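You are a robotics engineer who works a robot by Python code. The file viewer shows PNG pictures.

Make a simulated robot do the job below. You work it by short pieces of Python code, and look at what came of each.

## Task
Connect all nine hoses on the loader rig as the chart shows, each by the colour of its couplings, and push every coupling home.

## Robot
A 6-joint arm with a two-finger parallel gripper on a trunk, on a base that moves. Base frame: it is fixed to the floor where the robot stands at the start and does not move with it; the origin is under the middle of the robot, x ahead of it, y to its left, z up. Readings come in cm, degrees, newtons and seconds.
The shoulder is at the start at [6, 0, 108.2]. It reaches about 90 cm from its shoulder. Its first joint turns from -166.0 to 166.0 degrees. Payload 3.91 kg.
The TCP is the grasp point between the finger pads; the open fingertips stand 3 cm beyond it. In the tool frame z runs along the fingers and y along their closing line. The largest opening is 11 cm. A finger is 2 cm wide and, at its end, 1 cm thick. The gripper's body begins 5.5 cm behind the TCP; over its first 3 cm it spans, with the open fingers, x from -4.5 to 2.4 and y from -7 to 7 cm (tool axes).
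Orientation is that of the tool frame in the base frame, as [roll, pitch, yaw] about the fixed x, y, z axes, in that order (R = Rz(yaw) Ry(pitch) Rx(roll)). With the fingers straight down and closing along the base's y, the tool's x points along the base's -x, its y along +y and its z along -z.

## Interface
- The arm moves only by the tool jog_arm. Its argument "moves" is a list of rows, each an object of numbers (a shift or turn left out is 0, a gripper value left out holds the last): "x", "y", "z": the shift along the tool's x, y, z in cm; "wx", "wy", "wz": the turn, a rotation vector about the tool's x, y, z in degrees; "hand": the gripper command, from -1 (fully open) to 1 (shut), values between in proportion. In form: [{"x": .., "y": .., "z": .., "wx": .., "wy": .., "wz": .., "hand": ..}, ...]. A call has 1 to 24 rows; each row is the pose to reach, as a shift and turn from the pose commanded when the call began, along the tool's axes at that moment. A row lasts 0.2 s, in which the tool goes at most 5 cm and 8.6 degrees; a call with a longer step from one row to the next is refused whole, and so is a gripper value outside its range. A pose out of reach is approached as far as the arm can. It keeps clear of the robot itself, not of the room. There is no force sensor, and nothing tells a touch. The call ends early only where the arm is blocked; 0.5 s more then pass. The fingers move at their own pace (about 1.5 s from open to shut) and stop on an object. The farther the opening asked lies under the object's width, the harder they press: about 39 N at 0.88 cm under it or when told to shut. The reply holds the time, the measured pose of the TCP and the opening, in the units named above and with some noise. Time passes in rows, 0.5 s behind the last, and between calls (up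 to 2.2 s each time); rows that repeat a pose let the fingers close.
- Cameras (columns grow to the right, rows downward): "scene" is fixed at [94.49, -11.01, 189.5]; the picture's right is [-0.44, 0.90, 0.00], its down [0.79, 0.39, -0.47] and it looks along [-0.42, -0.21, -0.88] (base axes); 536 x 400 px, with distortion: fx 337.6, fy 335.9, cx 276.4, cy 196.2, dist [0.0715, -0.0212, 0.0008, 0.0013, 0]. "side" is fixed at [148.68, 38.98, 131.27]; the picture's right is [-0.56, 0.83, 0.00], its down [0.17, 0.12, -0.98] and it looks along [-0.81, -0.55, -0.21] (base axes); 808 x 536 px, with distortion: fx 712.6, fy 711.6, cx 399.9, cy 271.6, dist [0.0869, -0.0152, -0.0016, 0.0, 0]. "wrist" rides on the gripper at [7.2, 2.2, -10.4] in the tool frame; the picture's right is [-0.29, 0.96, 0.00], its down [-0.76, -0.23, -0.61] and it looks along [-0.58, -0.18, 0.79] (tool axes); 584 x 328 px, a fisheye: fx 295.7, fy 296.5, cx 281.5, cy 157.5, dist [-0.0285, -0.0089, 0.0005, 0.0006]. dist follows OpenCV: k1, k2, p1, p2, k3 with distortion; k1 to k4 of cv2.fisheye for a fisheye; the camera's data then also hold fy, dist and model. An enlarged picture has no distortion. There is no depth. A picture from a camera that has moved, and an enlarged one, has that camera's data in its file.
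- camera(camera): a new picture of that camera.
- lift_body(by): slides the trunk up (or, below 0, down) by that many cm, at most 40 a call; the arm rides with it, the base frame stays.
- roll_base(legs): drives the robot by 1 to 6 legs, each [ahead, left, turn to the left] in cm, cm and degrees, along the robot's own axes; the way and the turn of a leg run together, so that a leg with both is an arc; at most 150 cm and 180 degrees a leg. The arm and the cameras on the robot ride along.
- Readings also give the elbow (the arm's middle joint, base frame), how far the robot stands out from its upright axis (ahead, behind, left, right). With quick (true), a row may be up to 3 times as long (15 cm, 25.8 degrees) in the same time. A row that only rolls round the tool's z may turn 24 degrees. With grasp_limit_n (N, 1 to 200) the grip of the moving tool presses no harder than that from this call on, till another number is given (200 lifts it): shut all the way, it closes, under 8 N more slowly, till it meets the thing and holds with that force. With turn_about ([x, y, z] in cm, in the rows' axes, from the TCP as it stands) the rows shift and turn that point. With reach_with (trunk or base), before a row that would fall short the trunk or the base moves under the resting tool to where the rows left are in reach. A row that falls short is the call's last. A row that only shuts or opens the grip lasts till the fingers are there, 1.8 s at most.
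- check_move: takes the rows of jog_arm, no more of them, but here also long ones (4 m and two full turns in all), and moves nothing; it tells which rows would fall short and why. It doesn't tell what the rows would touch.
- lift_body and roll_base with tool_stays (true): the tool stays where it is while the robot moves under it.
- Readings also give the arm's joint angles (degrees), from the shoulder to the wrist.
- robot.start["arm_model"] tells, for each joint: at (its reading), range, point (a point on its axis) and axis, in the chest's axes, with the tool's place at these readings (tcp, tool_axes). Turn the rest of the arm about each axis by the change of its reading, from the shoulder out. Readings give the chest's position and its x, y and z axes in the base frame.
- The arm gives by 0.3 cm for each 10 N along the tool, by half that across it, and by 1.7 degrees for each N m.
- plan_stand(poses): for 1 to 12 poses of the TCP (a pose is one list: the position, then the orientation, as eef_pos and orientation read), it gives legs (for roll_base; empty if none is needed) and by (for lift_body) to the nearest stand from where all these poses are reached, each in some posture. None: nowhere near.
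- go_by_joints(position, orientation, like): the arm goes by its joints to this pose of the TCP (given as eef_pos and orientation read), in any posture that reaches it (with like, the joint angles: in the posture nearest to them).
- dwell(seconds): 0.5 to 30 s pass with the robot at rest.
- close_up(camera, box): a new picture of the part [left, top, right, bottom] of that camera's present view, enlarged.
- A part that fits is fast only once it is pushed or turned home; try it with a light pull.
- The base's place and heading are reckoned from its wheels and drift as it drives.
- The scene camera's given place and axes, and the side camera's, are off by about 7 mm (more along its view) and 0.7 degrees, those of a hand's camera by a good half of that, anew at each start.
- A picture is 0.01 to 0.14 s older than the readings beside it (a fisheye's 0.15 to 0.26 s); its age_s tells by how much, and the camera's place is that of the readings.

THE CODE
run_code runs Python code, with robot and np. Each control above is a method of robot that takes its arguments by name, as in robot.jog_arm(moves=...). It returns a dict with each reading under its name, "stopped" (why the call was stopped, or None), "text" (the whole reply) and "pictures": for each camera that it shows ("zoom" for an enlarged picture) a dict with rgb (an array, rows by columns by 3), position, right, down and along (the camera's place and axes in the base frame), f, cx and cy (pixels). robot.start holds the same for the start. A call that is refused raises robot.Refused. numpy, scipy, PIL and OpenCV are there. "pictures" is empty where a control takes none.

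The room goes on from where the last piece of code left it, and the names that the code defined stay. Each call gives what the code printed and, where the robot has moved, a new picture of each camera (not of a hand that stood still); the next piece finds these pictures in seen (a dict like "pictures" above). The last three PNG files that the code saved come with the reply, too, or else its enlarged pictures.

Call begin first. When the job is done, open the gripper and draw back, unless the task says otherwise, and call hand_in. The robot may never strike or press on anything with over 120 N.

Request:
begin()

```text
The code runs in /workdir/runs/start0.
time_s: 0.0
eef_pos: [41.74, 19.51, 116.16]
orientation: [-180.0, -0.1, 179.9]
finger_gap: 11.01
joint angles: [-28.6, 16.9, 0.0, 80.4, 0.0, 82.8, 28.6]
elbow: [12.94, 3.85, 143.89]
trunk travel left (down, up): [-52.2, 6.8]
robot x, y, heading: [-0.08, 0.35, 0.1]
stands out: [47.0, 29.6, 29.6, 29.6]
chest position: [0.02, 0.14, 108.1]
chest axes: [[1.0, 0.0, -0.0004], [0.0, 1.0, -0.0008], [0.0004, 0.0008, 1.0]]
at 0 s; pictures: scene, wrist, side
```

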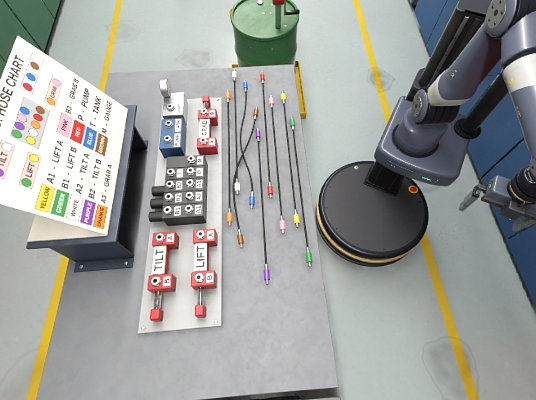

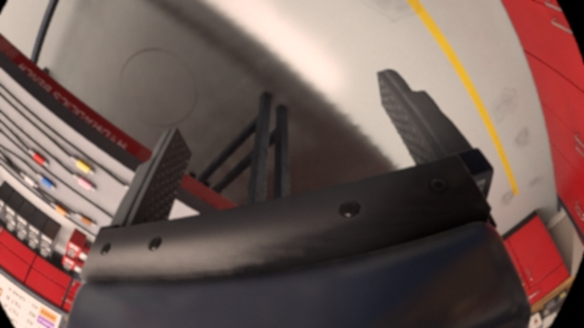

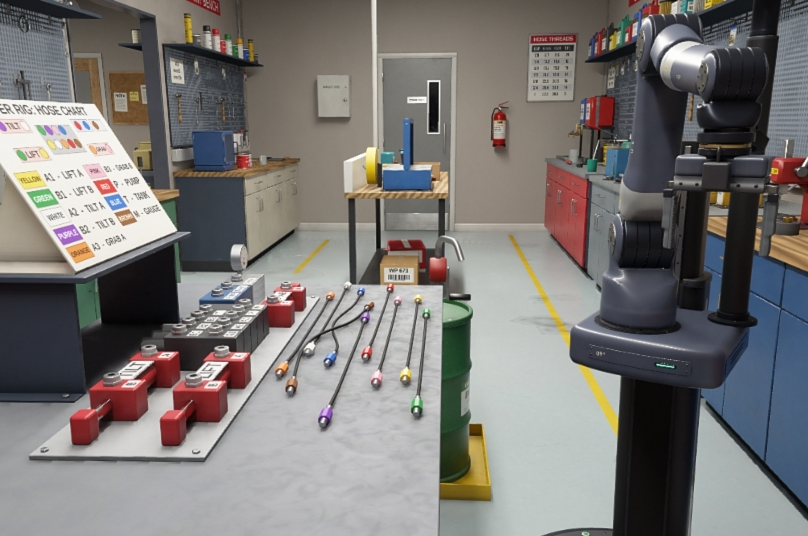

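```python
import json
print({k:(v if k!='pictures' else None) for k,v in robot.start.items()})
from PIL import Image
def save(p,name): Image.fromarray(np.asarray(p['rgb']).astype(np.uint8)).save(name)
r=robot.close_up(camera='scene',box=[0,30,140,250]); save(r['pictures']['zoom'],'a.png'); print({k:v for k,v in r['pictures']['zoom'].items() if k!='rgb'}, r['pictures']['zoom']['rgb'].shape)
r=robot.close_up(camera='side',box=[0,95,190,280]); save(r['pictures']['zoom'],'b.png')
r=robot.close_up(camera='scene',box=[130,65,330,335]); save(r['pictures']['zoom'],'c.png')
```

```text
{'stopped': None, 'text': 'time_s: 0.0\neef_pos: [41.74, 19.51, 116.16]\norientation: [-180.0, -0.1, 179.9]\nfinger_gap: 11.01\njoint angles: [-28.6, 16.9, 0.0, 80.4, 0.0, 82.8, 28.6]\nelbow: [12.94, 3.85, 143.89]\ntrunk travel left (down, up): [-52.2, 6.8]\nrobot x, y, heading: [-0.08, 0.35, 0.1]\nstands out: [47.0, 29.6, 29.6, 29.6]\nchest position: [0.02, 0.14, 108.1]\nchest axes: [[1.0, 0.0, -0.0004], [0.0, 1.0, -0.0008], [0.0004, 0.0008, 1.0]]', 'time_s': 0.0, 'eef_pos': [41.74, 19.51, 116.16], 'orientation': [-180.0, -0.1, 179.9], 'finger_gap': 11.01, 'joint angles': [-28.6, 16.9, 0.0, 80.4, 0.0, 82.8, 28.6], 'elbow': [12.94, 3.85, 143.89], 'trunk travel left (down, up)': [-52.2, 6.8], 'robot x, y, heading': [-0.08, 0.35, 0.1], 'stands out': [47.0, 29.6, 29.6, 29.6], 'chest position': [0.02, 0.14, 108.1], 'chest axes': [[1.0, 0.0, -0.0004], [0.0, 1.0, -0.0008], [0.0004, 0.0008, 1.0]], 'pictures': None, 'arm_model': {'at': [-28.64, 16.87, 0.0, 80.35, 0.0, 82.78, 28.64], 'range': [[-164.0, 164.0], [-84.0, 118.0], [0.0, 0.0], [2.0, 152.0], [-164.0, 164.0], [-115.0, 115.0], [-172.0, 172.0]], 'point': [[5.96, -0.07, -16.54], [5.96, -0.09, 0.02], [8.73, 1.42, 10.47], [12.69, 3.57, 35.73], [21.73,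 8.5, 31.41], [41.62, 19.37, 28.55], [41.62, 19.38, 21.55]], 'axis': [[0.0004, 0.0008, -1.0], [-0.4792, 0.8777, 0.0005], [0.0, 0.0, 0.0], [-0.4792, 0.8777, 0.0005], [0.8708, 0.4755, -0.125], [-0.4793, 0.8777, 0.0004], [0.0005, 0.0007, -1.0]], 'slides': [False, False, False, False, False, False, False], 'tcp': [41.63, 19.39, 8.05], 'tool_axes': [[-1.0, 0.0, -0.0005], [0.0, 1.0, 0.0007], [0.0005, 0.0007, -1.0]]}}
{'position': array([ 94.49, -11.01, 189.5 ]), 'right': array([-0.4399,  0.898 ,  0.    ]), 'down': array([ 0.7927,  0.3883, -0.4699]), 'along': array([-0.422 , -0.2067, -0.8827]), 'f': 616.2, 'cx': 499.6, 'cy': 298.1, 'age_s': 0.1} (396, 536, 3)
at 0 s; pictures: a.png, b.png, c.png
```

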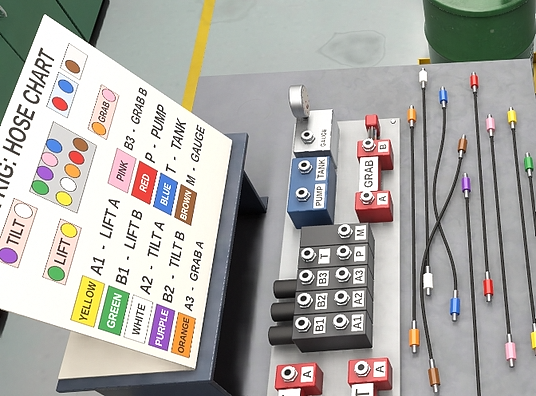

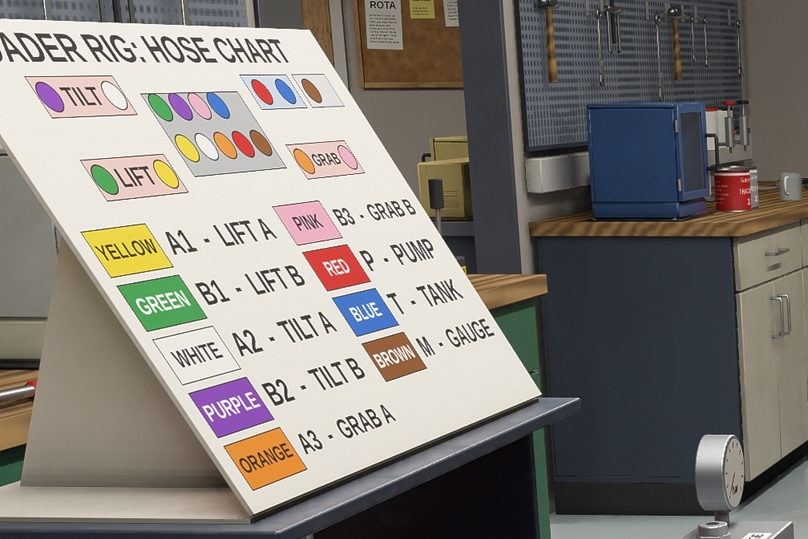

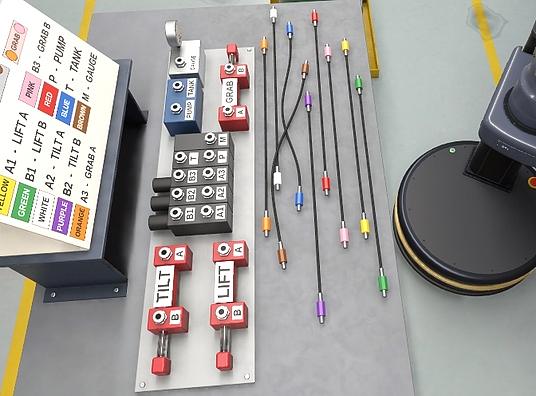

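```python
Z={}
def zoom(cam,box,name):
    r=robot.close_up(camera=cam,box=box); p=r['pictures']['zoom']; save(p,name+'.png'); Z[name]=p; return p
zoom('scene',[140,70,230,160],'s1')
zoom('scene',[140,145,230,235],'s2')
zoom('scene',[140,220,230,330],'s3')
```

```text
at 0 s; pictures: s1.png, s2.png, s3.png
```

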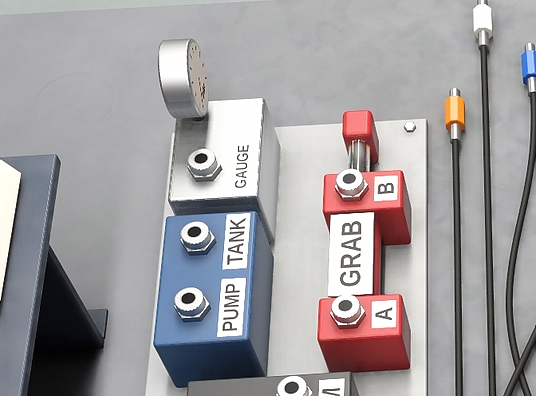

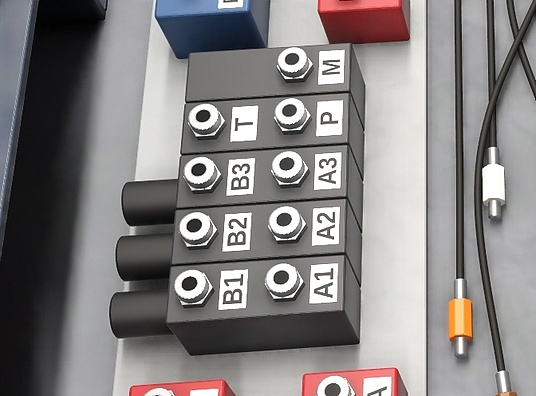

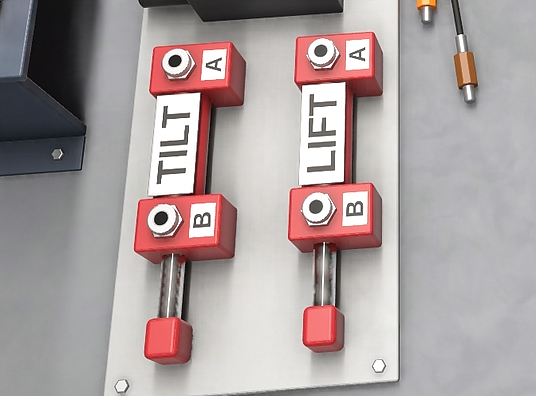

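```python
zoom('side',[170,240,320,350],'d1')
zoom('side',[60,330,260,450],'d2')
zoom('side',[265,330,435,435],'d3')
```

```text
at 0 s; pictures: d1.png, d2.png, d3.png
```

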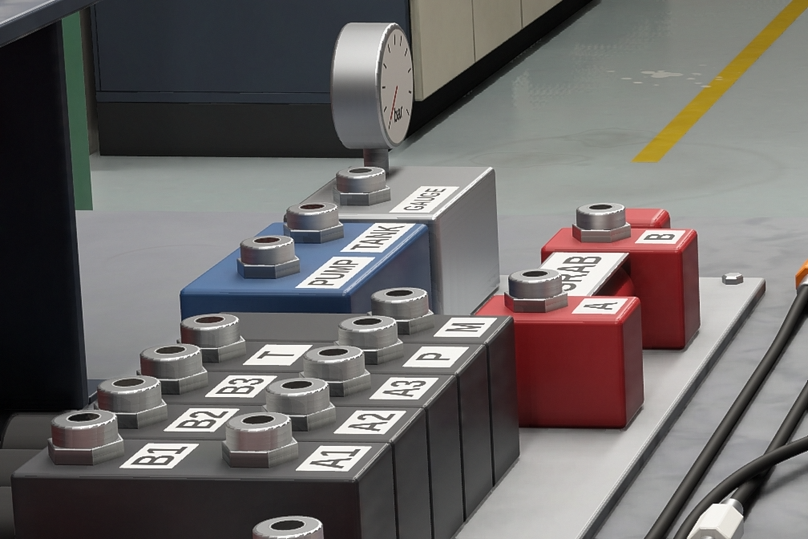

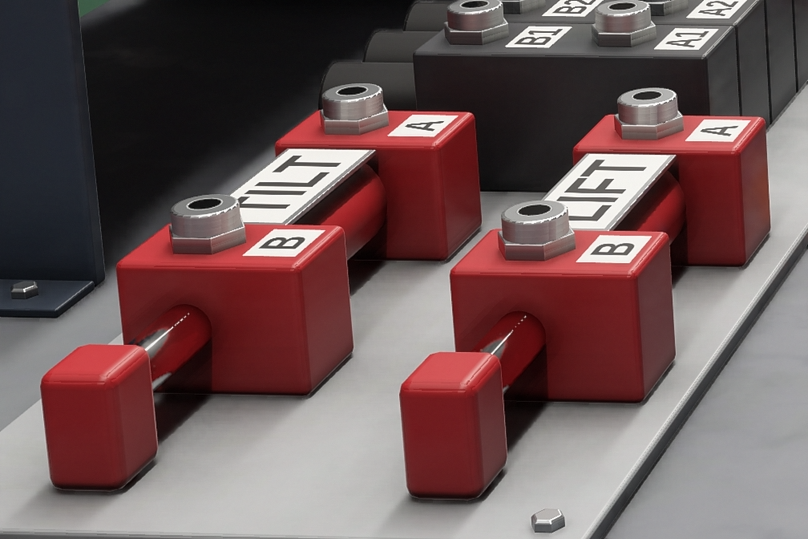

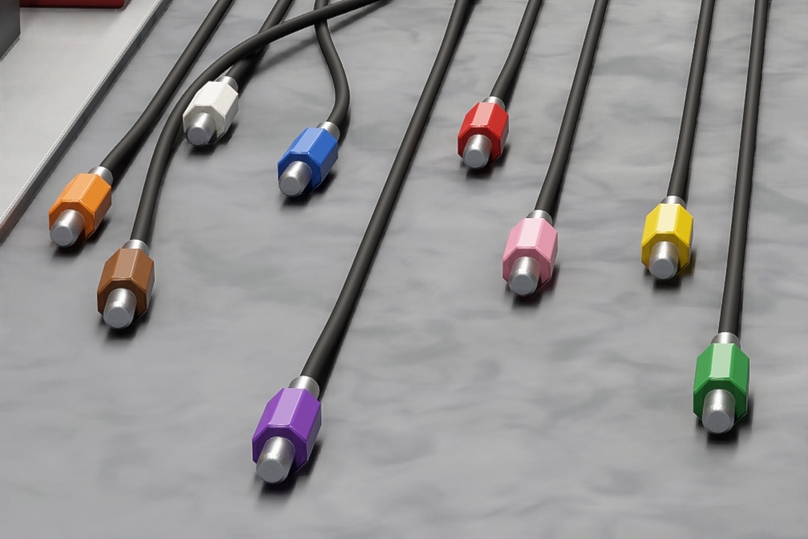

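```python
zoom('side',[315,275,440,345],'d4')
zoom('scene',[215,65,305,155],'s4')
zoom('scene',[215,175,325,290],'s5')
```

```text
at 0 s; pictures: d4.png, s4.png, s5.png
```

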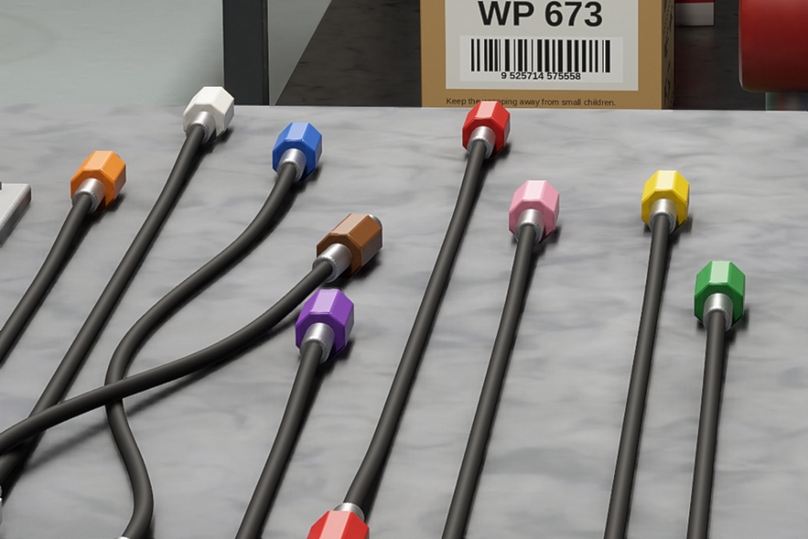

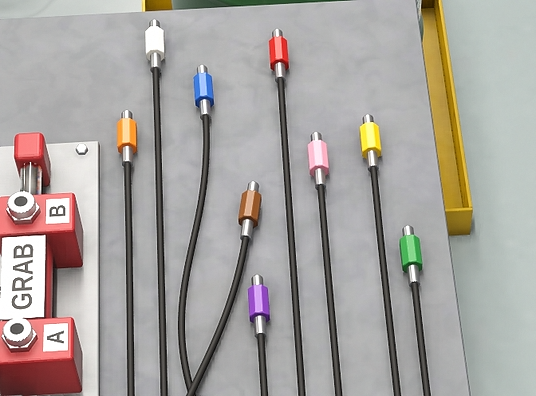

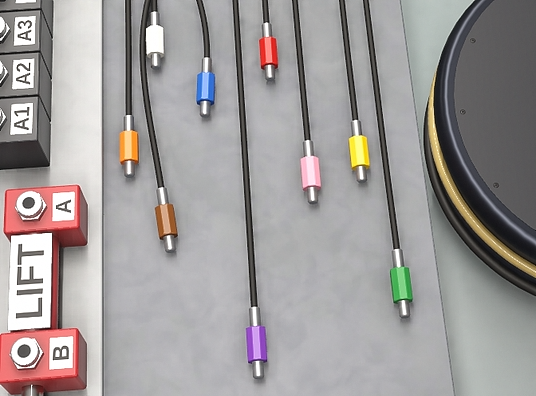

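```python
import cv2
def ray(p,u,v):
    u=float(u);v=float(v)
    if 'dist' in p and p.get('dist') is not None and np.any(p['dist']):
        K=np.array([[p['f'],0,p['cx']],[0,p.get('fy',p['f']),p['cy']],[0,0,1.]])
        pt=np.array([[[u,v]]],float)
        if 'fish' in str(p.get('model','')):
            x,y=cv2.fisheye.undistortPoints(pt,K,np.array(p['dist'],float))[0,0]
        else: x,y=cv2.undistortPoints(pt,K,np.array(p['dist'],float))[0,0]
    else:
        x=(u-p['cx'])/p['f']; y=(v-p['cy'])/p.get('fy',p['f'])
    d=x*np.array(p['right'])+y*np.array(p['down'])+np.array(p['along'])
    return np.array(p['position'],float),d/np.linalg.norm(d)
def tri(rays):
    A=np.zeros((3,3));b=np.zeros(3)
    for o,d in rays:
        M=np.eye(3)-np.outer(d,d);A+=M;b+=M@o
    X=np.linalg.solve(A,b)
    return X,[float(np.linalg.norm(np.cross(X-o,d))) for o,d in rays]
for k,p in robot.start['pictures'].items(): print(k,{a:b for a,b in p.items() if a!='rgb'})
portpx={
'GAUGE':(('s1',201,158),('d1',361,170)),
'TANK':(('s1',194,232),('d1',312,206)),
'PUMP':(('s1',188,299),('d1',266,240)),
'GRABB':(('s1',349,180),('d1',600,207)),
'GRABA':(('s1',345,306),('d1',535,273)),
'M':(('s2',292,59),('d1',399,292)),
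'P':(('s2',289,111),('d1',367,320)),
'A3':(('s2',286,163),('d1',334,351)),
'A2':(('s2',284,219),('d1',297,384)),
'A1':(('s2',281,278),('d1',258,420)),
'T':(('s2',203,116),('d1',209,318)),
'B3':(('s2',199,169),('d1',170,350)),
'B2':(('s2',195,225),('d1',128,382)),
'B1':(('s2',189,283),('d1',83,417)),
'TILTA':(('s3',175,61),('d2',352,90)),
'TILTB':(('s3',161,218),('d2',205,204)),
'LIFTA':(('s3',320,50),('d2',646,95)),
'LIFTB':(('s3',316,207),('d2',534,210)),
}
P0={}
for k,v in portpx.items():
    X,e=tri([ray(Z[n],a,b) for n,a,b in v]); P0[k]=X; print(k,X.round(2),np.round(e,2))
cpx={
'orange1':(('s5',129,146),('d3',80,205)),'brown1':(('s5',166,219),('d3',126,282)),'white1':(('s5',155,39),('d3',211,110)),
'blue1':(('s5',206,86),('d3',309,158)),'purple1':(('s5',257,343),('d3',287,428)),'red1':(('s5',268,51),('d3',483,130)),
'pink1':(('s5',311,171),('d3',530,251)),'yellow1':(('s5',359,151),('d3',667,235)),'green1':(('s5',402,284),('d3',721,380)),
'orange2':(('s4',127,133),('d4',98,178)),'white2':(('s4',155,41),('d4',208,111)),'blue2':(('s4',204,87),('d4',297,149)),
'brown2':(('s4',250,205),('d4',350,243)),'purple2':(('s4',259,301),('d4',325,320)),'red2':(('s4',279,51),('d4',486,126)),
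'pink2':(('s4',318,155),('d4',534,207)),'yellow2':(('s4',371,137),('d4',665,196)),'green2':(('s4',411,251),('d4',720,290))}
C0={}
for k,v in cpx.items():
    X,e=tri([ray(Z[n],a,b) for n,a,b in v]); C0[k]=X; print(k,X.round(2),np.round(e,2))
```

```text
scene {'position': array([ 94.49, -11.01, 189.5 ]), 'right': array([-0.4399,  0.898 ,  0.    ]), 'down': array([ 0.7927,  0.3883, -0.4699]), 'along': array([-0.422 , -0.2067, -0.8827]), 'f': 337.6, 'cx': 276.4, 'cy': 196.2, 'fy': 335.9, 'dist': array([ 0.0715, -0.0212,  0.0008,  0.0013,  0.    ]), 'model': 'radial', 'age_s': 0.1}
wrist {'position': array([ 34.44,  21.78, 126.61]), 'right': array([ 2.914e-01,  9.566e-01, -8.000e-04]), 'down': array([ 0.7596, -0.2309,  0.6081]), 'along': array([ 0.5816, -0.1778, -0.7939]), 'f': 295.7, 'cx': 281.5, 'cy': 157.5, 'fy': 296.5, 'dist': array([-0.0285, -0.0089,  0.0005,  0.0006]), 'model': 'fisheye', 'age_s': 0.193}
side {'position': array([148.68,  38.98, 131.27]), 'right': array([-0.5595,  0.8288,  0.    ]), 'down': array([ 0.1704,  0.115 , -0.9786]), 'along': array([-0.8111, -0.5476, -0.2056]), 'f': 712.6, 'cx': 399.9, 'cy': 271.6, 'fy': 711.6, 'dist': array([ 0.0869, -0.0152, -0.0016,  0.    ,  0.    ]), 'model': 'radial', 'age_s': 0.105}
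GAUGE [ 33.68 -84.34  95.97] [0.46 0.46]
TANK [ 40.47 -80.37  95.96] [0.46 0.46]
PUMP [ 46.26 -76.96  95.94] [0.48 0.48]
GRABB [ 29.54 -72.77  94.86] [0.44 0.44]
GRABA [ 40.77 -66.16  94.83] [0.43 0.43]
M [ 49.76 -65.09  95.99] [0.47 0.47]
P [ 53.82 -62.71  96.01] [0.46 0.46]
A3 [ 57.67 -60.48  95.92] [0.45 0.45]
A2 [ 61.69 -58.1   95.9 ] [0.49 0.49]
A1 [ 65.74 -55.72  95.86] [0.48 0.48]
T [ 57.02 -68.28  95.96] [0.5 0.5]
B3 [ 60.92 -66.02  95.84] [0.52 0.52]
B2 [ 64.93 -63.63  95.84] [0.54 0.54]
B1 [ 68.93 -61.35  95.8 ] [0.51 0.51]
TILTA [ 77.14 -58.8   94.59] [0.53 0.53]
TILTB [ 88.38 -52.23  94.47] [0.55 0.55]
LIFTA [ 71.01 -48.52  94.63] [0.49 0.49]
LIFTB [ 82.31 -41.82  94.57] [0.51 0.51]
orange1 [ 60.29 -45.36  88.32] [0.47 0.47]
brown1 [ 65.2  -38.6   88.29] [0.45 0.45]
white1 [ 48.91 -48.88  88.32] [0.45 0.45]
blue1 [ 51.33 -41.78  88.33] [0.43 0.43]
purple1 [ 71.79 -25.81  88.27] [0.43 0.43]
red1 [ 45.18 -38.    88.48] [0.38 0.38]
pink1 [ 54.95 -28.6   88.39] [0.41 0.41]
yellow1 [ 51.08 -25.34  88.49] [0.35 0.35]
green1 [ 61.27 -16.46  88.45] [0.36 0.36]
orange2 [ 13.82 -72.65  88.45] [0.46 0.46]
white2 [  2.55 -76.07  88.54] [0.46 0.46]
blue2 [  5.73 -69.08  88.5 ] [0.46 0.46]
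brown2 [ 16.47 -58.57  88.49] [0.42 0.42]
purple2 [ 25.6  -52.9   88.55] [0.42 0.42]
red2 [ -1.36 -64.87  88.63] [0.43 0.43]
pink2 [  8.67 -55.73  88.63] [0.4 0.4]
yellow2 [  4.71 -52.37  88.72] [0.42 0.42]
green2 [ 15.06 -43.52  88.69] [0.36 0.36]
at 0 s; pictures: none, as the robot has not moved
```

```python
import time
ang=np.degrees(np.arctan2(*(P0['TILTB']-P0['GAUGE'])[[1,0]])); print(ang)
th=np.radians(ang); U=np.array([np.cos(th),np.sin(th),0]); V=np.array([-np.sin(th),np.cos(th),0]); W=np.array([0,0,1.])
B=np.stack([U,V,W],1)
def rig(X): return B.T@np.array(X)
def unrig(x): return B@np.array(x,float)
for k in P0: print(k,rig(P0[k]).round(1))
for k in C0: print(k,rig(C0[k]).round(1))
def onz(p,u,v,z):
    o,d=ray(p,u,v); return o+d*(z-o[2])/d[2]
sp=robot.start['pictures']
for uv in [(294,66),(338,387),(108,72),(43,398)]: print('edge',rig(onz(sp['scene'],*uv,87.4)).round(1))
for uv in [(443,287),(439,530)]: print('edge side',rig(onz(sp['side'],*uv,87.4)).round(1))
zoom('side',[640,100,808,280],'g1')
zoom('scene',[430,100,536,240],'g2')
zoom('wrist',[0,0,584,328],'g3')
```

```text
30.41804852272396
GAUGE [-13.7 -89.8  96. ]
TANK [ -5.8 -89.8  96. ]
PUMP [  0.9 -89.8  95.9]
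GRABB [-11.4 -77.7  94.9]
GRABA [  1.7 -77.7  94.8]
M [ 10.  -81.3  96. ]
P [ 14.7 -81.3  96. ]
A3 [ 19.1 -81.4  95.9]
A2 [ 23.8 -81.3  95.9]
A1 [ 28.5 -81.3  95.9]
T [ 14.6 -87.8  96. ]
B3 [ 19.1 -87.8  95.8]
B2 [ 23.8 -87.7  95.8]
B1 [ 28.4 -87.8  95.8]
TILTA [ 36.8 -89.8  94.6]
TILTB [ 49.8 -89.8  94.5]
LIFTA [ 36.7 -77.8  94.6]
LIFTB [ 49.8 -77.7  94.6]
orange1 [ 29.  -69.6  88.3]
brown1 [ 36.7 -66.3  88.3]
white1 [ 17.4 -66.9  88.3]
blue1 [ 23.1 -62.   88.3]
purple1 [ 48.8 -58.6  88.3]
red1 [ 19.7 -55.6  88.5]
pink1 [ 32.9 -52.5  88.4]
yellow1 [ 31.2 -47.7  88.5]
green1 [ 44.5 -45.2  88.5]
orange2 [-24.9 -69.6  88.5]
white2 [-36.3 -66.9  88.5]
blue2 [-30.  -62.5  88.5]
brown2 [-15.4 -58.9  88.5]
purple2 [ -4.7 -58.6  88.6]
red2 [-34.  -55.3  88.6]
pink2 [-20.7 -52.5  88.6]
yellow2 [-22.4 -47.5  88.7]
green2 [ -9.  -45.2  88.7]
edge [-40.8 -41.   87.4]
edge [ 78.9 -41.6  87.4]
edge [ -42.2 -118.6   87.4]
edge [  74.9 -116.3   87.4]
edge side [-40.9 -41.8  87.4]
edge side [ 76.6 -41.9  87.4]
at 0 s; pictures: g1.png, g2.png, g3.png
```

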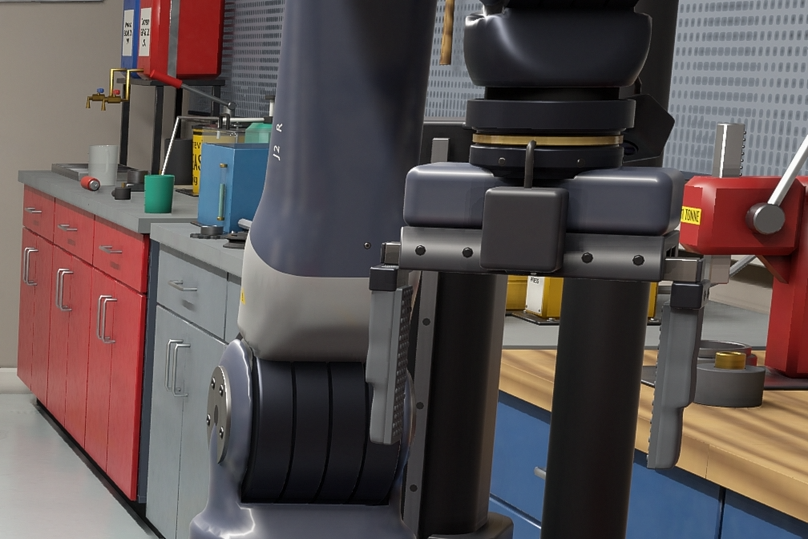

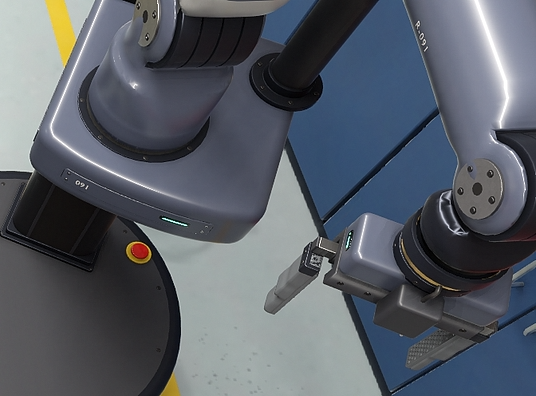

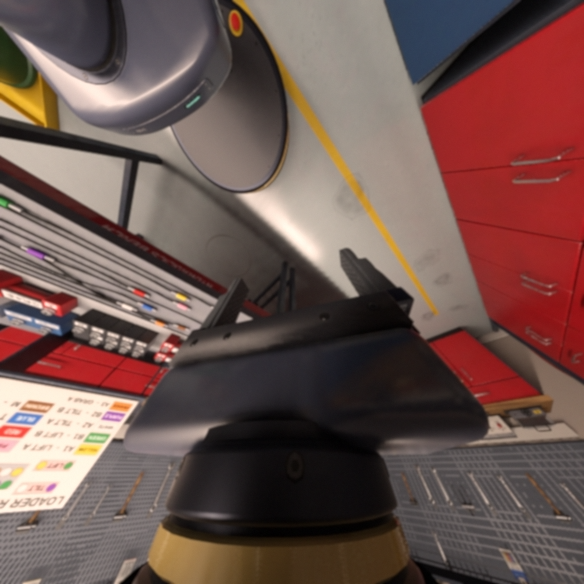

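```python
r=robot.roll_base(legs=[[0,0,-59.7],[10,18,0]])
print(r['text'])
```

```text
time_s: 4.6
eef_pos: [58.0, -27.14, 116.1]
orientation: [-179.8, 0.0, 119.0]
finger_gap: 11.01
joint angles: [-28.7, 16.9, 0.0, 80.3, 0.0, 82.8, 28.7]
elbow: [29.95, -9.77, 144.04]
trunk travel left (down, up): [-52.2, 6.8]
robot x, y, heading: [20.75, 0.06, -60.7]
stands out: [47.0, 29.6, 29.6, 29.6]
chest position: [20.66, -0.03, 108.13]
chest axes: [[0.4846, -0.8747, -0.0005], [0.8747, 0.4846, -0.0009], [0.001, 0.0, 1.0]]
at 5 s; pictures: scene, wrist, side
```

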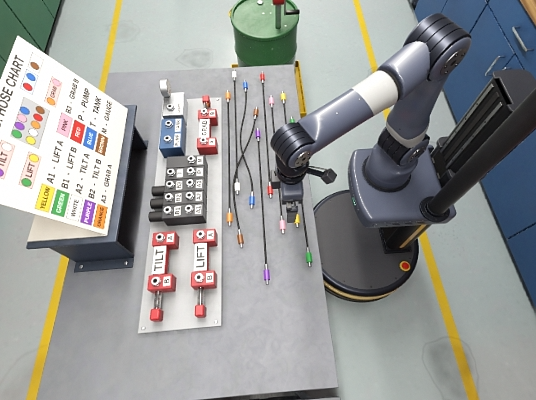

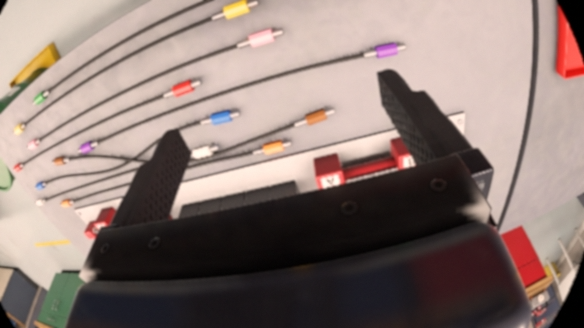

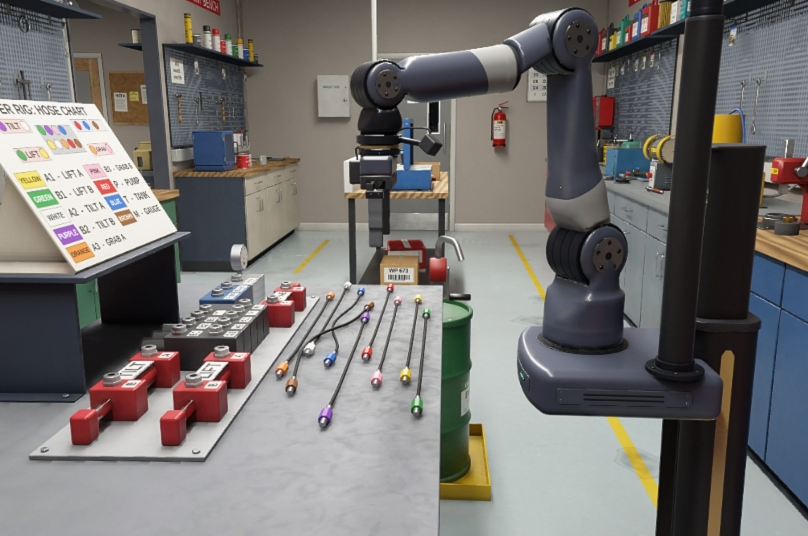

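```python
from scipy.spatial.transform import Rotation as Rot
from scipy.optimize import least_squares
last=r
def RR(o): return Rot.from_euler('xyz',o,degrees=True).as_matrix()
def pose(r=None):
    r=r or last
    return rig(r['eef_pos']), B.T@RR(r['orientation'])
AM=robot.start['arm_model']
def fk_chest(q):
    T=np.eye(4)
    for i in range(7):
        a=np.array(AM['axis'][i],float)
        if np.linalg.norm(a)<.5: continue
        a/=np.linalg.norm(a); p=np.array(AM['point'][i])
        R=Rot.from_rotvec(a*np.radians(q[i]-AM['at'][i])).as_matrix()
        M=np.eye(4);M[:3,:3]=R;M[:3,3]=p-R@p; T=T@M
    E=np.eye(4);E[:3,:3]=np.array(AM['tool_axes']).T;E[:3,3]=AM['tcp']
    return T@E
def chest(r=None):
    r=r or last
    return rig(r['chest position']), B.T@np.array(r['chest axes']).T
c,Rc=chest(); T=fk_chest(last['joint angles']); print(c+Rc@T[:3,3],pose()[0]); print((Rc@T[:3,:3]).round(3)); print(pose()[1].round(3)); print(c)
zoom('side',[330,100,480,260],'g1')
zoom('scene',[260,140,350,230],'g2')
print({a:b for a,b in seen['wrist'].items() if a!='rgb'})
```

```text
[ 36.19945889 -52.58944349 116.14920459] [ 36.27541538 -52.7700089  116.1       ]
[[ 0.025  1.    -0.   ]
 [ 1.    -0.025 -0.   ]
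 [-0.    -0.    -1.   ]]
[[ 0.025  1.    -0.003]
 [ 1.    -0.025  0.   ]
 [ 0.    -0.003 -1.   ]]
[ 17.80104908 -10.48614094 108.13      ]
{'position': array([ 56.36, -19.6 , 126.65]), 'right': array([ 0.9777,  0.2097, -0.002 ]), 'down': array([ 0.1678, -0.7767,  0.607 ]), 'along': array([ 0.1257, -0.5939, -0.7947]), 'f': 295.7, 'cx': 281.5, 'cy': 157.5, 'fy': 296.5, 'dist': array([-0.0285, -0.0089,  0.0005,  0.0006]), 'model': 'fisheye', 'age_s': 0.191}
at 5 s; pictures: g1.png, g2.png
```

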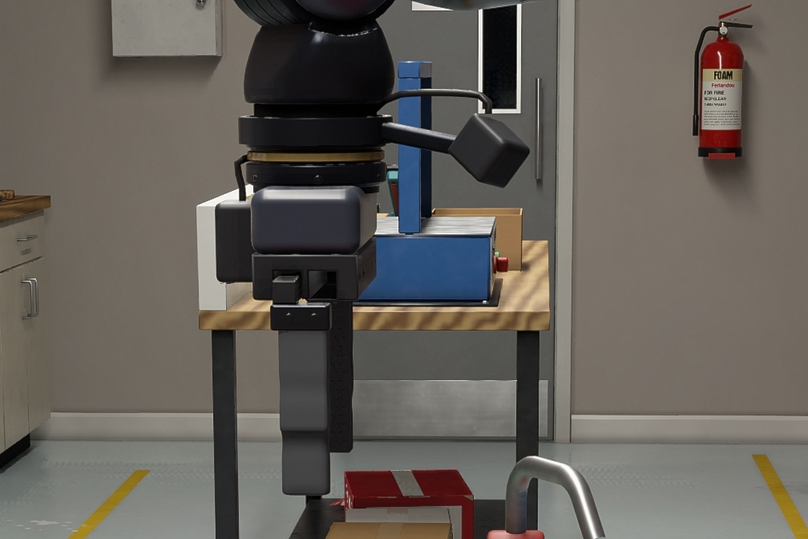

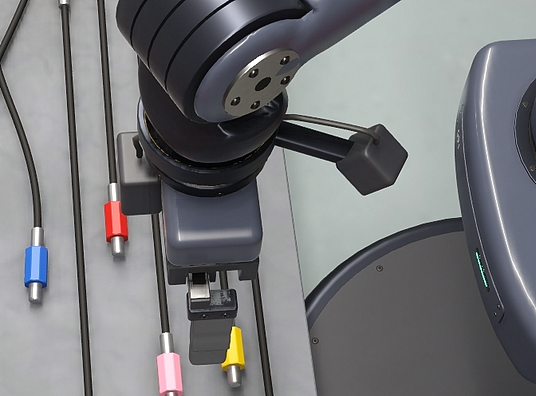

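```python
from scipy.spatial.transform import Slerp
class S: pass
st=S(); st.hand=-1.0
def upd(r):
    global last
    last=r
    if r.get('stopped'): print('STOPPED:',r['stopped'])
    return r
def meas(n=4):
    ps=[];Rs=[]
    for i in range(n):
        r=upd(robot.dwell(seconds=0.5)); p,R=pose(r); ps.append(p);Rs.append(R)
    return np.mean(ps,0),Rot.from_matrix(np.array(Rs)).mean().as_matrix()
def sync(n=4):
    st.p,st.R=meas(n)
def rows_for(path,p0,R0):
    rows=[]
    for p,R,h in path:
        d=R0.T@(p-p0); w=Rot.from_matrix(R0.T@R).as_rotvec(degrees=True)
        rows.append(dict(x=float(d[0]),y=float(d[1]),z=float(d[2]),wx=float(w[0]),wy=float(w[1]),wz=float(w[2]),hand=float(h)))
    return rows
def interp(p0,R0,p1,R1,step=3.5,astep=7.,off=None):
    off=np.zeros(3) if off is None else np.array(off,float)
    w=Rot.from_matrix(R0.T@R1).as_rotvec()
    n=int(max(1,np.ceil(np.linalg.norm(p1-p0)/step),np.ceil(np.degrees(np.linalg.norm(w))/astep)))
    out=[]
    for i in range(1,n+1):
        t=i/n; R=R0@Rot.from_rotvec(w*t).as_matrix()
        out.append(((p0+R0@off)*(1-t)+(p1+R1@off)*t-R@off,R))
    return out
def run_path(path,**kw):
    for i in range(0,len(path),24):
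        ch=path[i:i+24]
        r=upd(robot.jog_arm(moves=rows_for(ch,st.p,st.R),**kw))
        st.p,st.R,st.hand=ch[-1][0].copy(),ch[-1][1].copy(),ch[-1][2]
        p,R=pose(r)
        e=np.linalg.norm(p-st.p); ea=np.degrees(Rot.from_matrix(R.T@st.R).magnitude())
        if r.get('stopped') or e>2 or ea>6:
            print('off by',round(e,2),round(ea,1)); print(r['text']); sync(2); raise RuntimeError('move fell short')
    return r
def goto(p=None,R=None,hand=None,step=3.5,astep=7.,hold=0,off=None,**kw):
    p=st.p if p is None else np.array(p,float); R=st.R if R is None else R
    h=st.hand if hand is None else hand
    path=[(a,b,h) for a,b in interp(st.p,st.R,p,R,step,astep,off)]
    path+= [path[-1]]*hold
    return run_path(path,**kw)
def gap2hand(g): return 1-2*g/11.0
def Rins(yaw,t=45):
    # fingers point along horizontal direction d (yaw 0: away from the robot; + turns left), t degrees from straight down; camera below
    y=np.radians(yaw);t=np.radians(t); d=np.array([np.sin(y),-np.cos(y),0]); up=np.array([0,0,1.])
    z=d*np.sin(t)-up*np.cos(t); x=-d*np.cos(t)-up*np.sin(t)
    return np.stack([x,np.cross(z,x),z],1)
def Rpick(a,t=45):
    a=np.array(a,float);a/=np.linalg.norm(a); up=np.array([0,0,1.]); up=up-a*(a@up); up/=np.linalg.norm(up); t=np.radians(t)
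    z=a*np.cos(t)-up*np.sin(t); x=a*np.sin(t)+up*np.cos(t)
    return np.stack([x,np.cross(z,x),z],1)
def show():
    p,R=pose(); print('t',last['time_s'],'tcp',p.round(2),'cmd',st.p.round(2),'gap',last['finger_gap'],'q',last['joint angles'],'chest',chest()[0].round(1))
r=upd(robot.lift_body(by=-10,tool_stays=True)); print(r['text'])
for i in range(6):
    r=robot.dwell(seconds=.5); print(r['eef_pos'],r['orientation'],r['finger_gap'],r['robot x, y, heading'])
r=robot.camera(camera='wrist'); print(r.keys(), r['text'])
sync()
```

```text
time_s: 6.6
eef_pos: [57.89, -27.11, 116.15]
orientation: [-179.8, 0.0, 119.0]
finger_gap: 11.01
joint angles: [-28.7, 15.7, 0.0, 65.0, 0.0, 99.3, 28.7]
elbow: [29.29, -9.41, 134.21]
trunk travel left (down, up): [-42.2, 16.8]
robot x, y, heading: [20.74, 0.07, -60.7]
stands out: [46.9, 29.6, 29.6, 29.6]
chest position: [20.84, -0.12, 98.44]
chest axes: [[0.4846, -0.8747, -0.0004], [0.8747, 0.4846, -0.0008], [0.0009, 0.0001, 1.0]]
[57.9, -27.11, 116.1] [-179.8, 0.0, 119.0] 11.01 [20.75, 0.07, -60.7]
[57.88, -27.1, 116.12] [-179.8, 0.0, 119.0] 11.01 [20.75, 0.07, -60.7]
[57.87, -27.1, 116.12] [-179.8, 0.0, 119.0] 11.01 [20.75, 0.07, -60.7]
[57.87, -27.1, 116.12] [-179.8, 0.0, 119.0] 11.01 [20.74, 0.07, -60.7]
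[57.87, -27.1, 116.12] [-179.8, 0.0, 119.0] 11.01 [20.74, 0.07, -60.7]
[57.87, -27.1, 116.11] [-179.8, 0.0, 119.0] 11.01 [20.75, 0.07, -60.7]
dict_keys(['stopped', 'text', 'taken', 'pictures']) taken
at 12 s; pictures: scene, wrist, side
```

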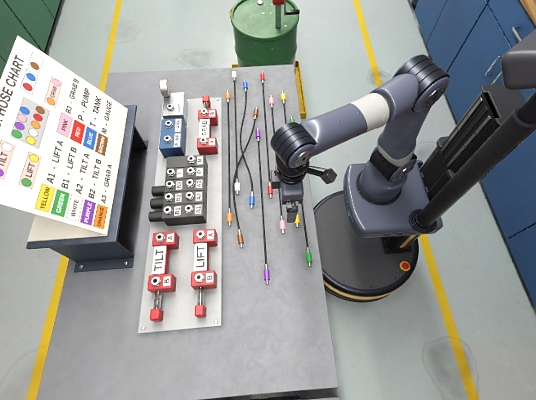

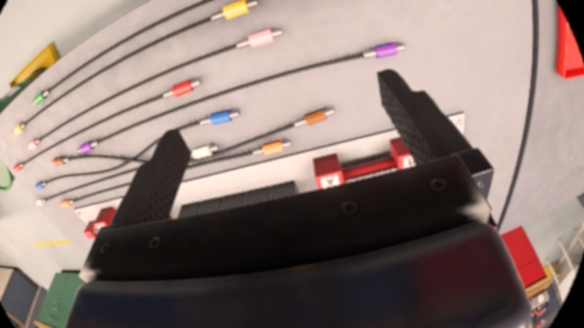

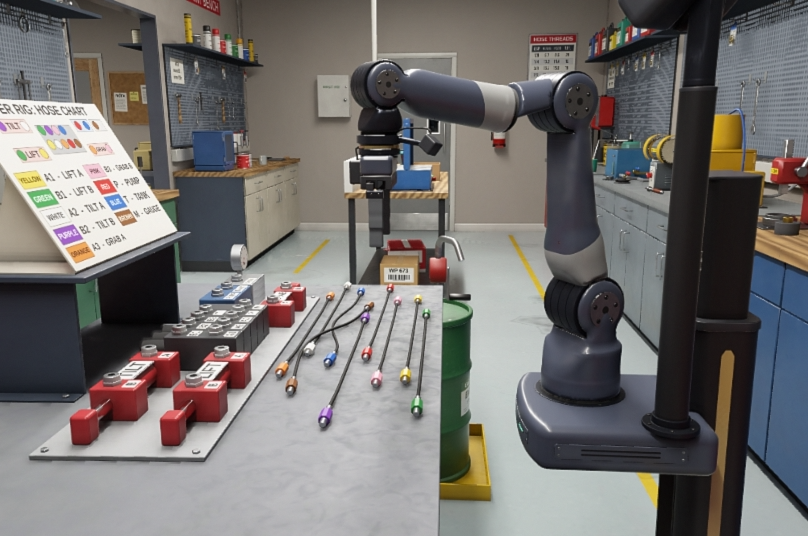

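```python
IDX=[0,1,3,4,5,6]
RNG=np.array(AM['range'])
def ik(p,R,q0=None,dz=0):
    c,Rc=chest(); c=c+np.array([0,0,dz])
    q0=np.array(last['joint angles'] if q0 is None else q0,float)
    def f(x):
        q=q0.copy();q[IDX]=x;T=fk_chest(q)
        return np.r_[c+Rc@T[:3,3]-p,20*Rot.from_matrix((Rc@T[:3,:3]).T@R).as_rotvec()]
    s=least_squares(f,q0[IDX],method='lm'); q=q0.copy(); q[IDX]=s.x
    return q,float(np.linalg.norm(s.fun))
def ikpath(path,q0=None,dz=0):
    qs=[];q=q0
    for a in path:
        q,e=ik(a[0],a[1],q,dz); qs.append(np.r_[q,e])
    return np.array(qs)
def pathinfo(path,q0=None,dz=0):
    qs=ikpath(path,q0,dz)
    bad=((qs[:,:7]<RNG[:,0]-1e-3)|(qs[:,:7]>RNG[:,1]+1e-3)).any()
    dq=np.abs(np.diff(qs[:,:7],axis=0)).max() if len(qs)>1 else 0
    return dict(ok=(not bad) and qs[:,7].max()<.05,minJ6=round(np.abs(qs[:,5]).min(),1),maxdq=round(dq,1),err=round(qs[:,7].max(),2),qend=qs[-1,:7].round(0),qmin=qs[:,:7].min(0).round(0),qmax=qs[:,:7].max(0).round(0))
print(pathinfo(interp(st.p,st.R,np.array([20,-80,107.]),Rins(0,10))))
goto([20,-80,107.],Rins(0,10)); upd(robot.dwell(seconds=1)); show()
p=zoom('wrist',[150,0,450,200],'w1'); print({a:b for a,b in p.items() if a!='rgb'},p['rgb'].shape)
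```

```text
{'ok': np.True_, 'minJ6': np.float64(89.3), 'maxdq': np.float64(7.4), 'err': np.float64(0.0), 'qend': array([-4., 51.,  0., 28., -0., 91.,  2.]), 'qmin': array([-25.,  18.,   0.,  28.,  -1.,  89.,   2.]), 'qmax': array([-4., 51.,  0., 64., -0., 97., 25.])}
t 15.9 tcp [ 19.92 -80.1  107.08] cmd [ 20. -80. 107.] gap 11.01 q [-3.7, 51.0, 0.0, 27.7, -0.4, 91.3, 2.4] chest [ 17.9 -10.6  98.4]
{'position': array([ 55.21, -50.14, 116.13]), 'right': array([0.9706, 0.2354, 0.0497]), 'down': array([ 0.1254, -0.6714,  0.7304]), 'along': array([ 0.2054, -0.7027, -0.6812]), 'f': 451.8, 'cx': 246.1, 'cy': 411.9, 'age_s': 0.184} (584, 584, 3)
at 16 s; pictures: scene, wrist, side, w1.png
```

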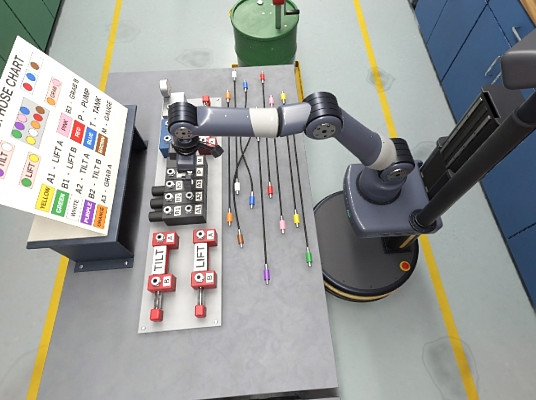

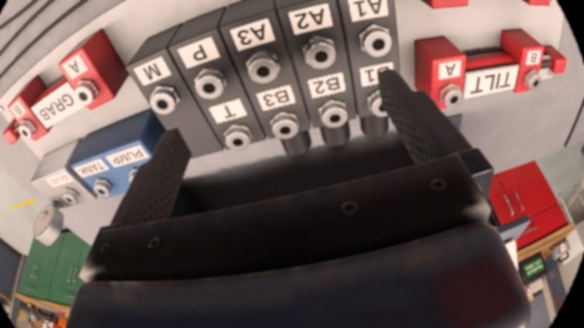

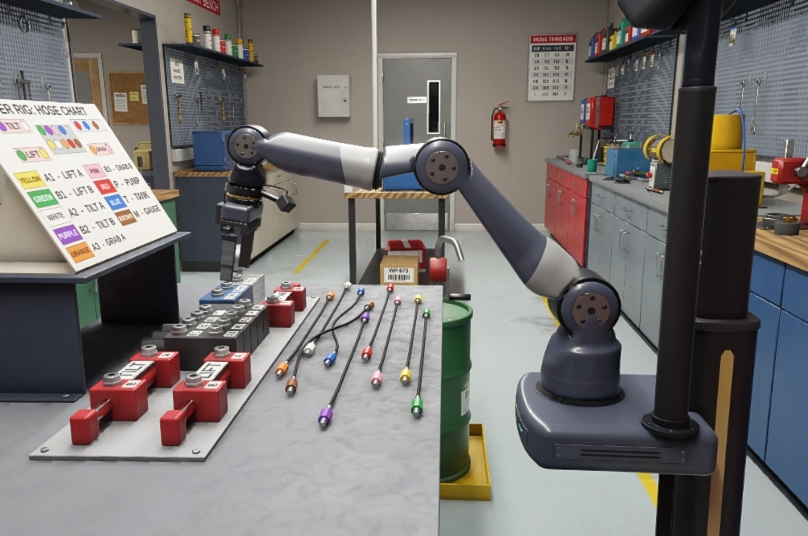

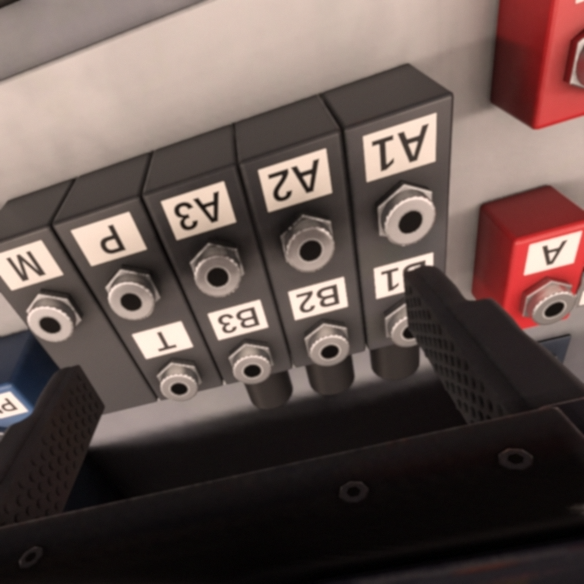

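```python
from scipy import ndimage as ndi
CAL={k:np.zeros(6) for k in ['scene','side','wrist']}
BASE={k:{a:b for a,b in robot.start['pictures'][k].items() if a!='rgb'} for k in CAL}
SIZE={'scene':(536,400),'side':(808,536),'wrist':(584,328)}
def camframe(p,cal):
    o=rig(p['position']); M=B.T@np.stack([p['right'],p['down'],p['along']],1)
    u_,s_,v_=np.linalg.svd(M); M=u_@v_
    return o+M@cal[:3], M@Rot.from_rotvec(cal[3:],degrees=True).as_matrix()
def proj(p,X,cal=None):
    o,M=camframe(p,CAL[p['cam']] if cal is None else cal); Y=(np.atleast_2d(X)-o)@M
    if p.get('dist') is not None:
        K=np.array([[p['f'],0,p['cx']],[0,p['fy'],p['cy']],[0,0,1.]])
        if p['model']=='fisheye': uv=cv2.fisheye.projectPoints(Y[None].astype(float),np.zeros(3),np.zeros(3),K,np.array(p['dist']))[0].reshape(-1,2)
        else: uv=cv2.projectPoints(Y.astype(float),np.zeros(3),np.zeros(3),K,np.array(p['dist']))[0].reshape(-1,2)
    else: uv=Y[:,:2]/Y[:,2:]*p['f']+[p['cx'],p['cy']]
    return uv[0] if np.ndim(X)==1 else uv
def rayc(p,u,v):
    o,M=camframe(p,CAL[p['cam']])
    q=dict(p); q.update(position=o,right=M[:,0],down=M[:,1],along=M[:,2]); return ray(q,u,v)
def basecam(cam):
    if cam=='wrist':
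        p=robot.camera(camera='wrist')['pictures']['wrist']
    else: p=dict(BASE[cam])
    p['cam']=cam; return p
def look(cam,X,half=None,name=None,bc=None,cm=None):
    bc=bc or basecam(cam); uv=proj(bc,np.array(X,float)); Wd,H=SIZE[cam]
    if cm is not None: half=cm*bc['f']/np.linalg.norm(np.array(X)-rig(bc['position']))
    hy=half*(H/Wd if cam!='wrist' else 1)
    box=[max(0,uv[0]-half),max(0,uv[1]-hy),min(Wd,uv[0]+half),min(H,uv[1]+hy)]
    p=robot.close_up(camera=cam,box=[int(round(b)) for b in box])['pictures']['zoom']; p['cam']=cam
    if name: save(p,name+'.png'); Z[name]=p
    return p
def findhole(p,X,search=1.2,rad=0.5):
    o,M=camframe(p,CAL[p['cam']]); t=np.linspace(0,2*np.pi,24,endpoint=False)
    circ=np.stack([np.cos(t),np.sin(t),0*t],1)
    e=proj(p,X+rad*circ).astype(np.float32); A=cv2.contourArea(e); c=proj(p,X); sc=p['f']/((X-o)@M[:,2])
    g=cv2.GaussianBlur(np.asarray(p['rgb']).astype(np.float32).mean(2),(0,0),0.8)
    best=None
    for thr in (35,50,65,85,105):
        lab,n=ndi.label(g<thr)
        if n==0: continue
        ar=np.bincount(lab.ravel())
        for i in np.where((ar>0.45*A)&(ar<1.7*A))[0]:
            if i==0: continue
            ys,xs=np.nonzero(lab==i); cc=np.array([xs.mean(),ys.mean()])
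            if np.linalg.norm(cc-c)>search*sc: continue
            if xs.min()==0 or ys.min()==0 or xs.max()==g.shape[1]-1 or ys.max()==g.shape[0]-1: continue
            m=np.zeros(g.shape,np.uint8); s=np.sqrt(ar[i]/A); cv2.fillPoly(m,[np.round(((e-c)*s+cc)*16).astype(np.int32)],1,shift=4)
            iou=(m.astype(bool)&(lab==i)).sum()/(m.astype(bool)|(lab==i)).sum()
            if iou>0.75 and (best is None or iou>best[1]): best=(cc,iou,s*rad)
    return best
PORT={k:rig(v) for k,v in P0.items()}
OBS=[]
def strip(p): return {a:b for a,b in p.items() if a!='rgb'}
def gather(tag,search=1.5):
    bc=basecam('wrist'); got=[]
    for k,X in PORT.items():
        uv=proj(bc,X); o,M=camframe(bc,CAL['wrist'])
        if not(60<uv[0]<524 and 15<uv[1]<215) or (X-o)@M[:,2]<3 or np.linalg.norm(X-o)>42: continue
        p=look('wrist',X,half=49,bc=bc); h=findhole(p,X,search)
        if h: OBS.append((strip(p),k,h[0],tag)); got.append((k,(h[0]-proj(p,X)).round(0).tolist(),round(h[1],2),round(h[2],2)))
    print(tag,got)
t0=time.time(); gather('p0'); print(time.time()-t0)
look('wrist',PORT['A2'],half=49,name='w1');print(strip(Z['w1']))
```

```text
p0 [('TANK', [-12.0, 20.0], np.float64(0.93), np.float64(0.52)), ('GRABA', [-3.0, 29.0], np.float64(0.94), np.float64(0.51)), ('M', [-13.0, 52.0], np.float64(0.96), np.float64(0.51)), ('P', [-24.0, 67.0], np.float64(0.96), np.float64(0.53)), ('A3', [-22.0, 74.0], np.float64(0.96), np.float64(0.53)), ('A2', [-34.0, 87.0], np.float64(0.96), np.float64(0.51)), ('T', [-30.0, 59.0], np.float64(0.96), np.float64(0.52)), ('B3', [-29.0, 68.0], np.float64(0.96), np.float64(0.52)), ('B2', [-36.0, 73.0], np.float64(0.96), np.float64(0.5))]
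17.80312943458557
{'position': array([ 55.21, -50.14, 116.13]), 'right': array([0.9706, 0.2354, 0.0497]), 'down': array([ 0.1254, -0.6714,  0.7304]), 'along': array([ 0.2054, -0.7027, -0.6812]), 'f': 1485.4, 'cx': 24.0, 'cy': 923.5, 'age_s': 0.184, 'cam': 'wrist'}
at 16 s; pictures: w1.png
```

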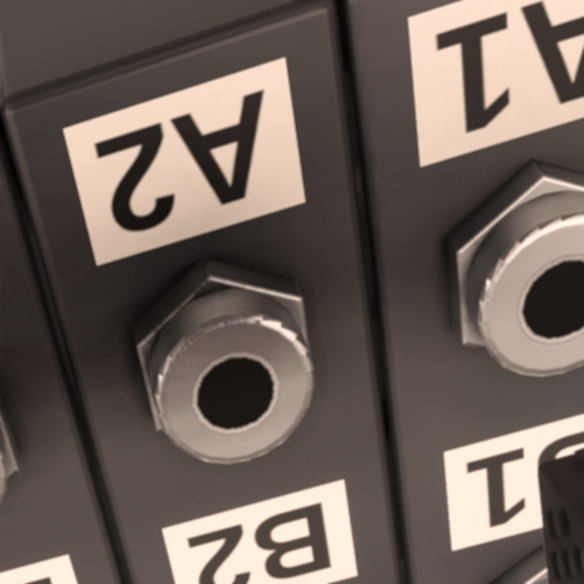

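```python
poses=[([42,-80,107],Rins(20,15)),([36,-78,108],Rins(-30,20)),([20,-78,107],Rins(45,25)),([18,-80,106],Rins(0,35)),([14,-80,107],Rins(-50,20)),([-2,-80,110],Rins(-15,20))]
q=None;pp,RRp=st.p,st.R
for p_,R_ in poses:
    i=pathinfo(interp(pp,RRp,np.array(p_,float),R_),q); print(i); q=i['qend']; pp,RRp=np.array(p_,float),R_
```

```text
{'ok': np.True_, 'minJ6': np.float64(89.3), 'maxdq': np.float64(5.2), 'err': np.float64(0.0), 'qend': array([-22.,  59.,   0.,  14.,  -0.,  92.,   1.]), 'qmin': array([-22.,  51.,   0.,  14.,  -0.,  89.,   1.]), 'qmax': array([-6., 59.,  0., 28., -0., 92.,  2.])}
{'ok': np.True_, 'minJ6': np.float64(86.3), 'maxdq': np.float64(6.3), 'err': np.float64(0.0), 'qend': array([-23.,  50.,   0.,  30., -16.,  88.,  50.]), 'qmin': array([-23.,  50.,   0.,  18., -16.,  86.,   7.]), 'qmax': array([-23.,  57.,   0.,  30.,  -2.,  90.,  50.])}
{'ok': np.True_, 'minJ6': np.float64(68.4), 'maxdq': np.float64(10.1), 'err': np.float64(0.0), 'qend': array([  3.,  41.,   0.,  47.,  19.,  75., -51.]), 'qmin': array([-21.,  39.,   0.,  35., -14.,  68., -51.]), 'qmax': array([ 3., 47.,  0., 50., 19., 83., 43.])}
{'ok': np.True_, 'minJ6': np.float64(48.1), 'maxdq': np.float64(9.4), 'err': np.float64(0.0), 'qend': array([-2., 36.,  0., 61., -0., 48.,  0.]), 'qmin': array([ -2.,  36.,   0.,  50.,  -0.,  48., -46.]), 'qmax': array([ 2., 40.,  0., 61., 18., 70.,  0.])}
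{'ok': np.True_, 'minJ6': np.float64(51.4), 'maxdq': np.float64(7.7), 'err': np.float64(0.0), 'qend': array([ -3.,  49.,   0.,  34., -16.,  85.,  51.]), 'qmin': array([ -3.,  36.,   0.,  34., -16.,  51.,   9.]), 'qmax': array([-2., 49.,  0., 59., -4., 85., 51.])}
{'ok': np.True_, 'minJ6': np.float64(80.6), 'maxdq': np.float64(11.0), 'err': np.float64(0.0), 'qend': array([16., 50.,  0., 25.,  1., 84., -2.]), 'qmin': array([  1.,  47.,   0.,  25., -13.,  81.,  -2.]), 'qmax': array([16., 50.,  0., 35.,  1., 84., 41.])}
at 16 s; pictures: none, as the robot has not moved
```

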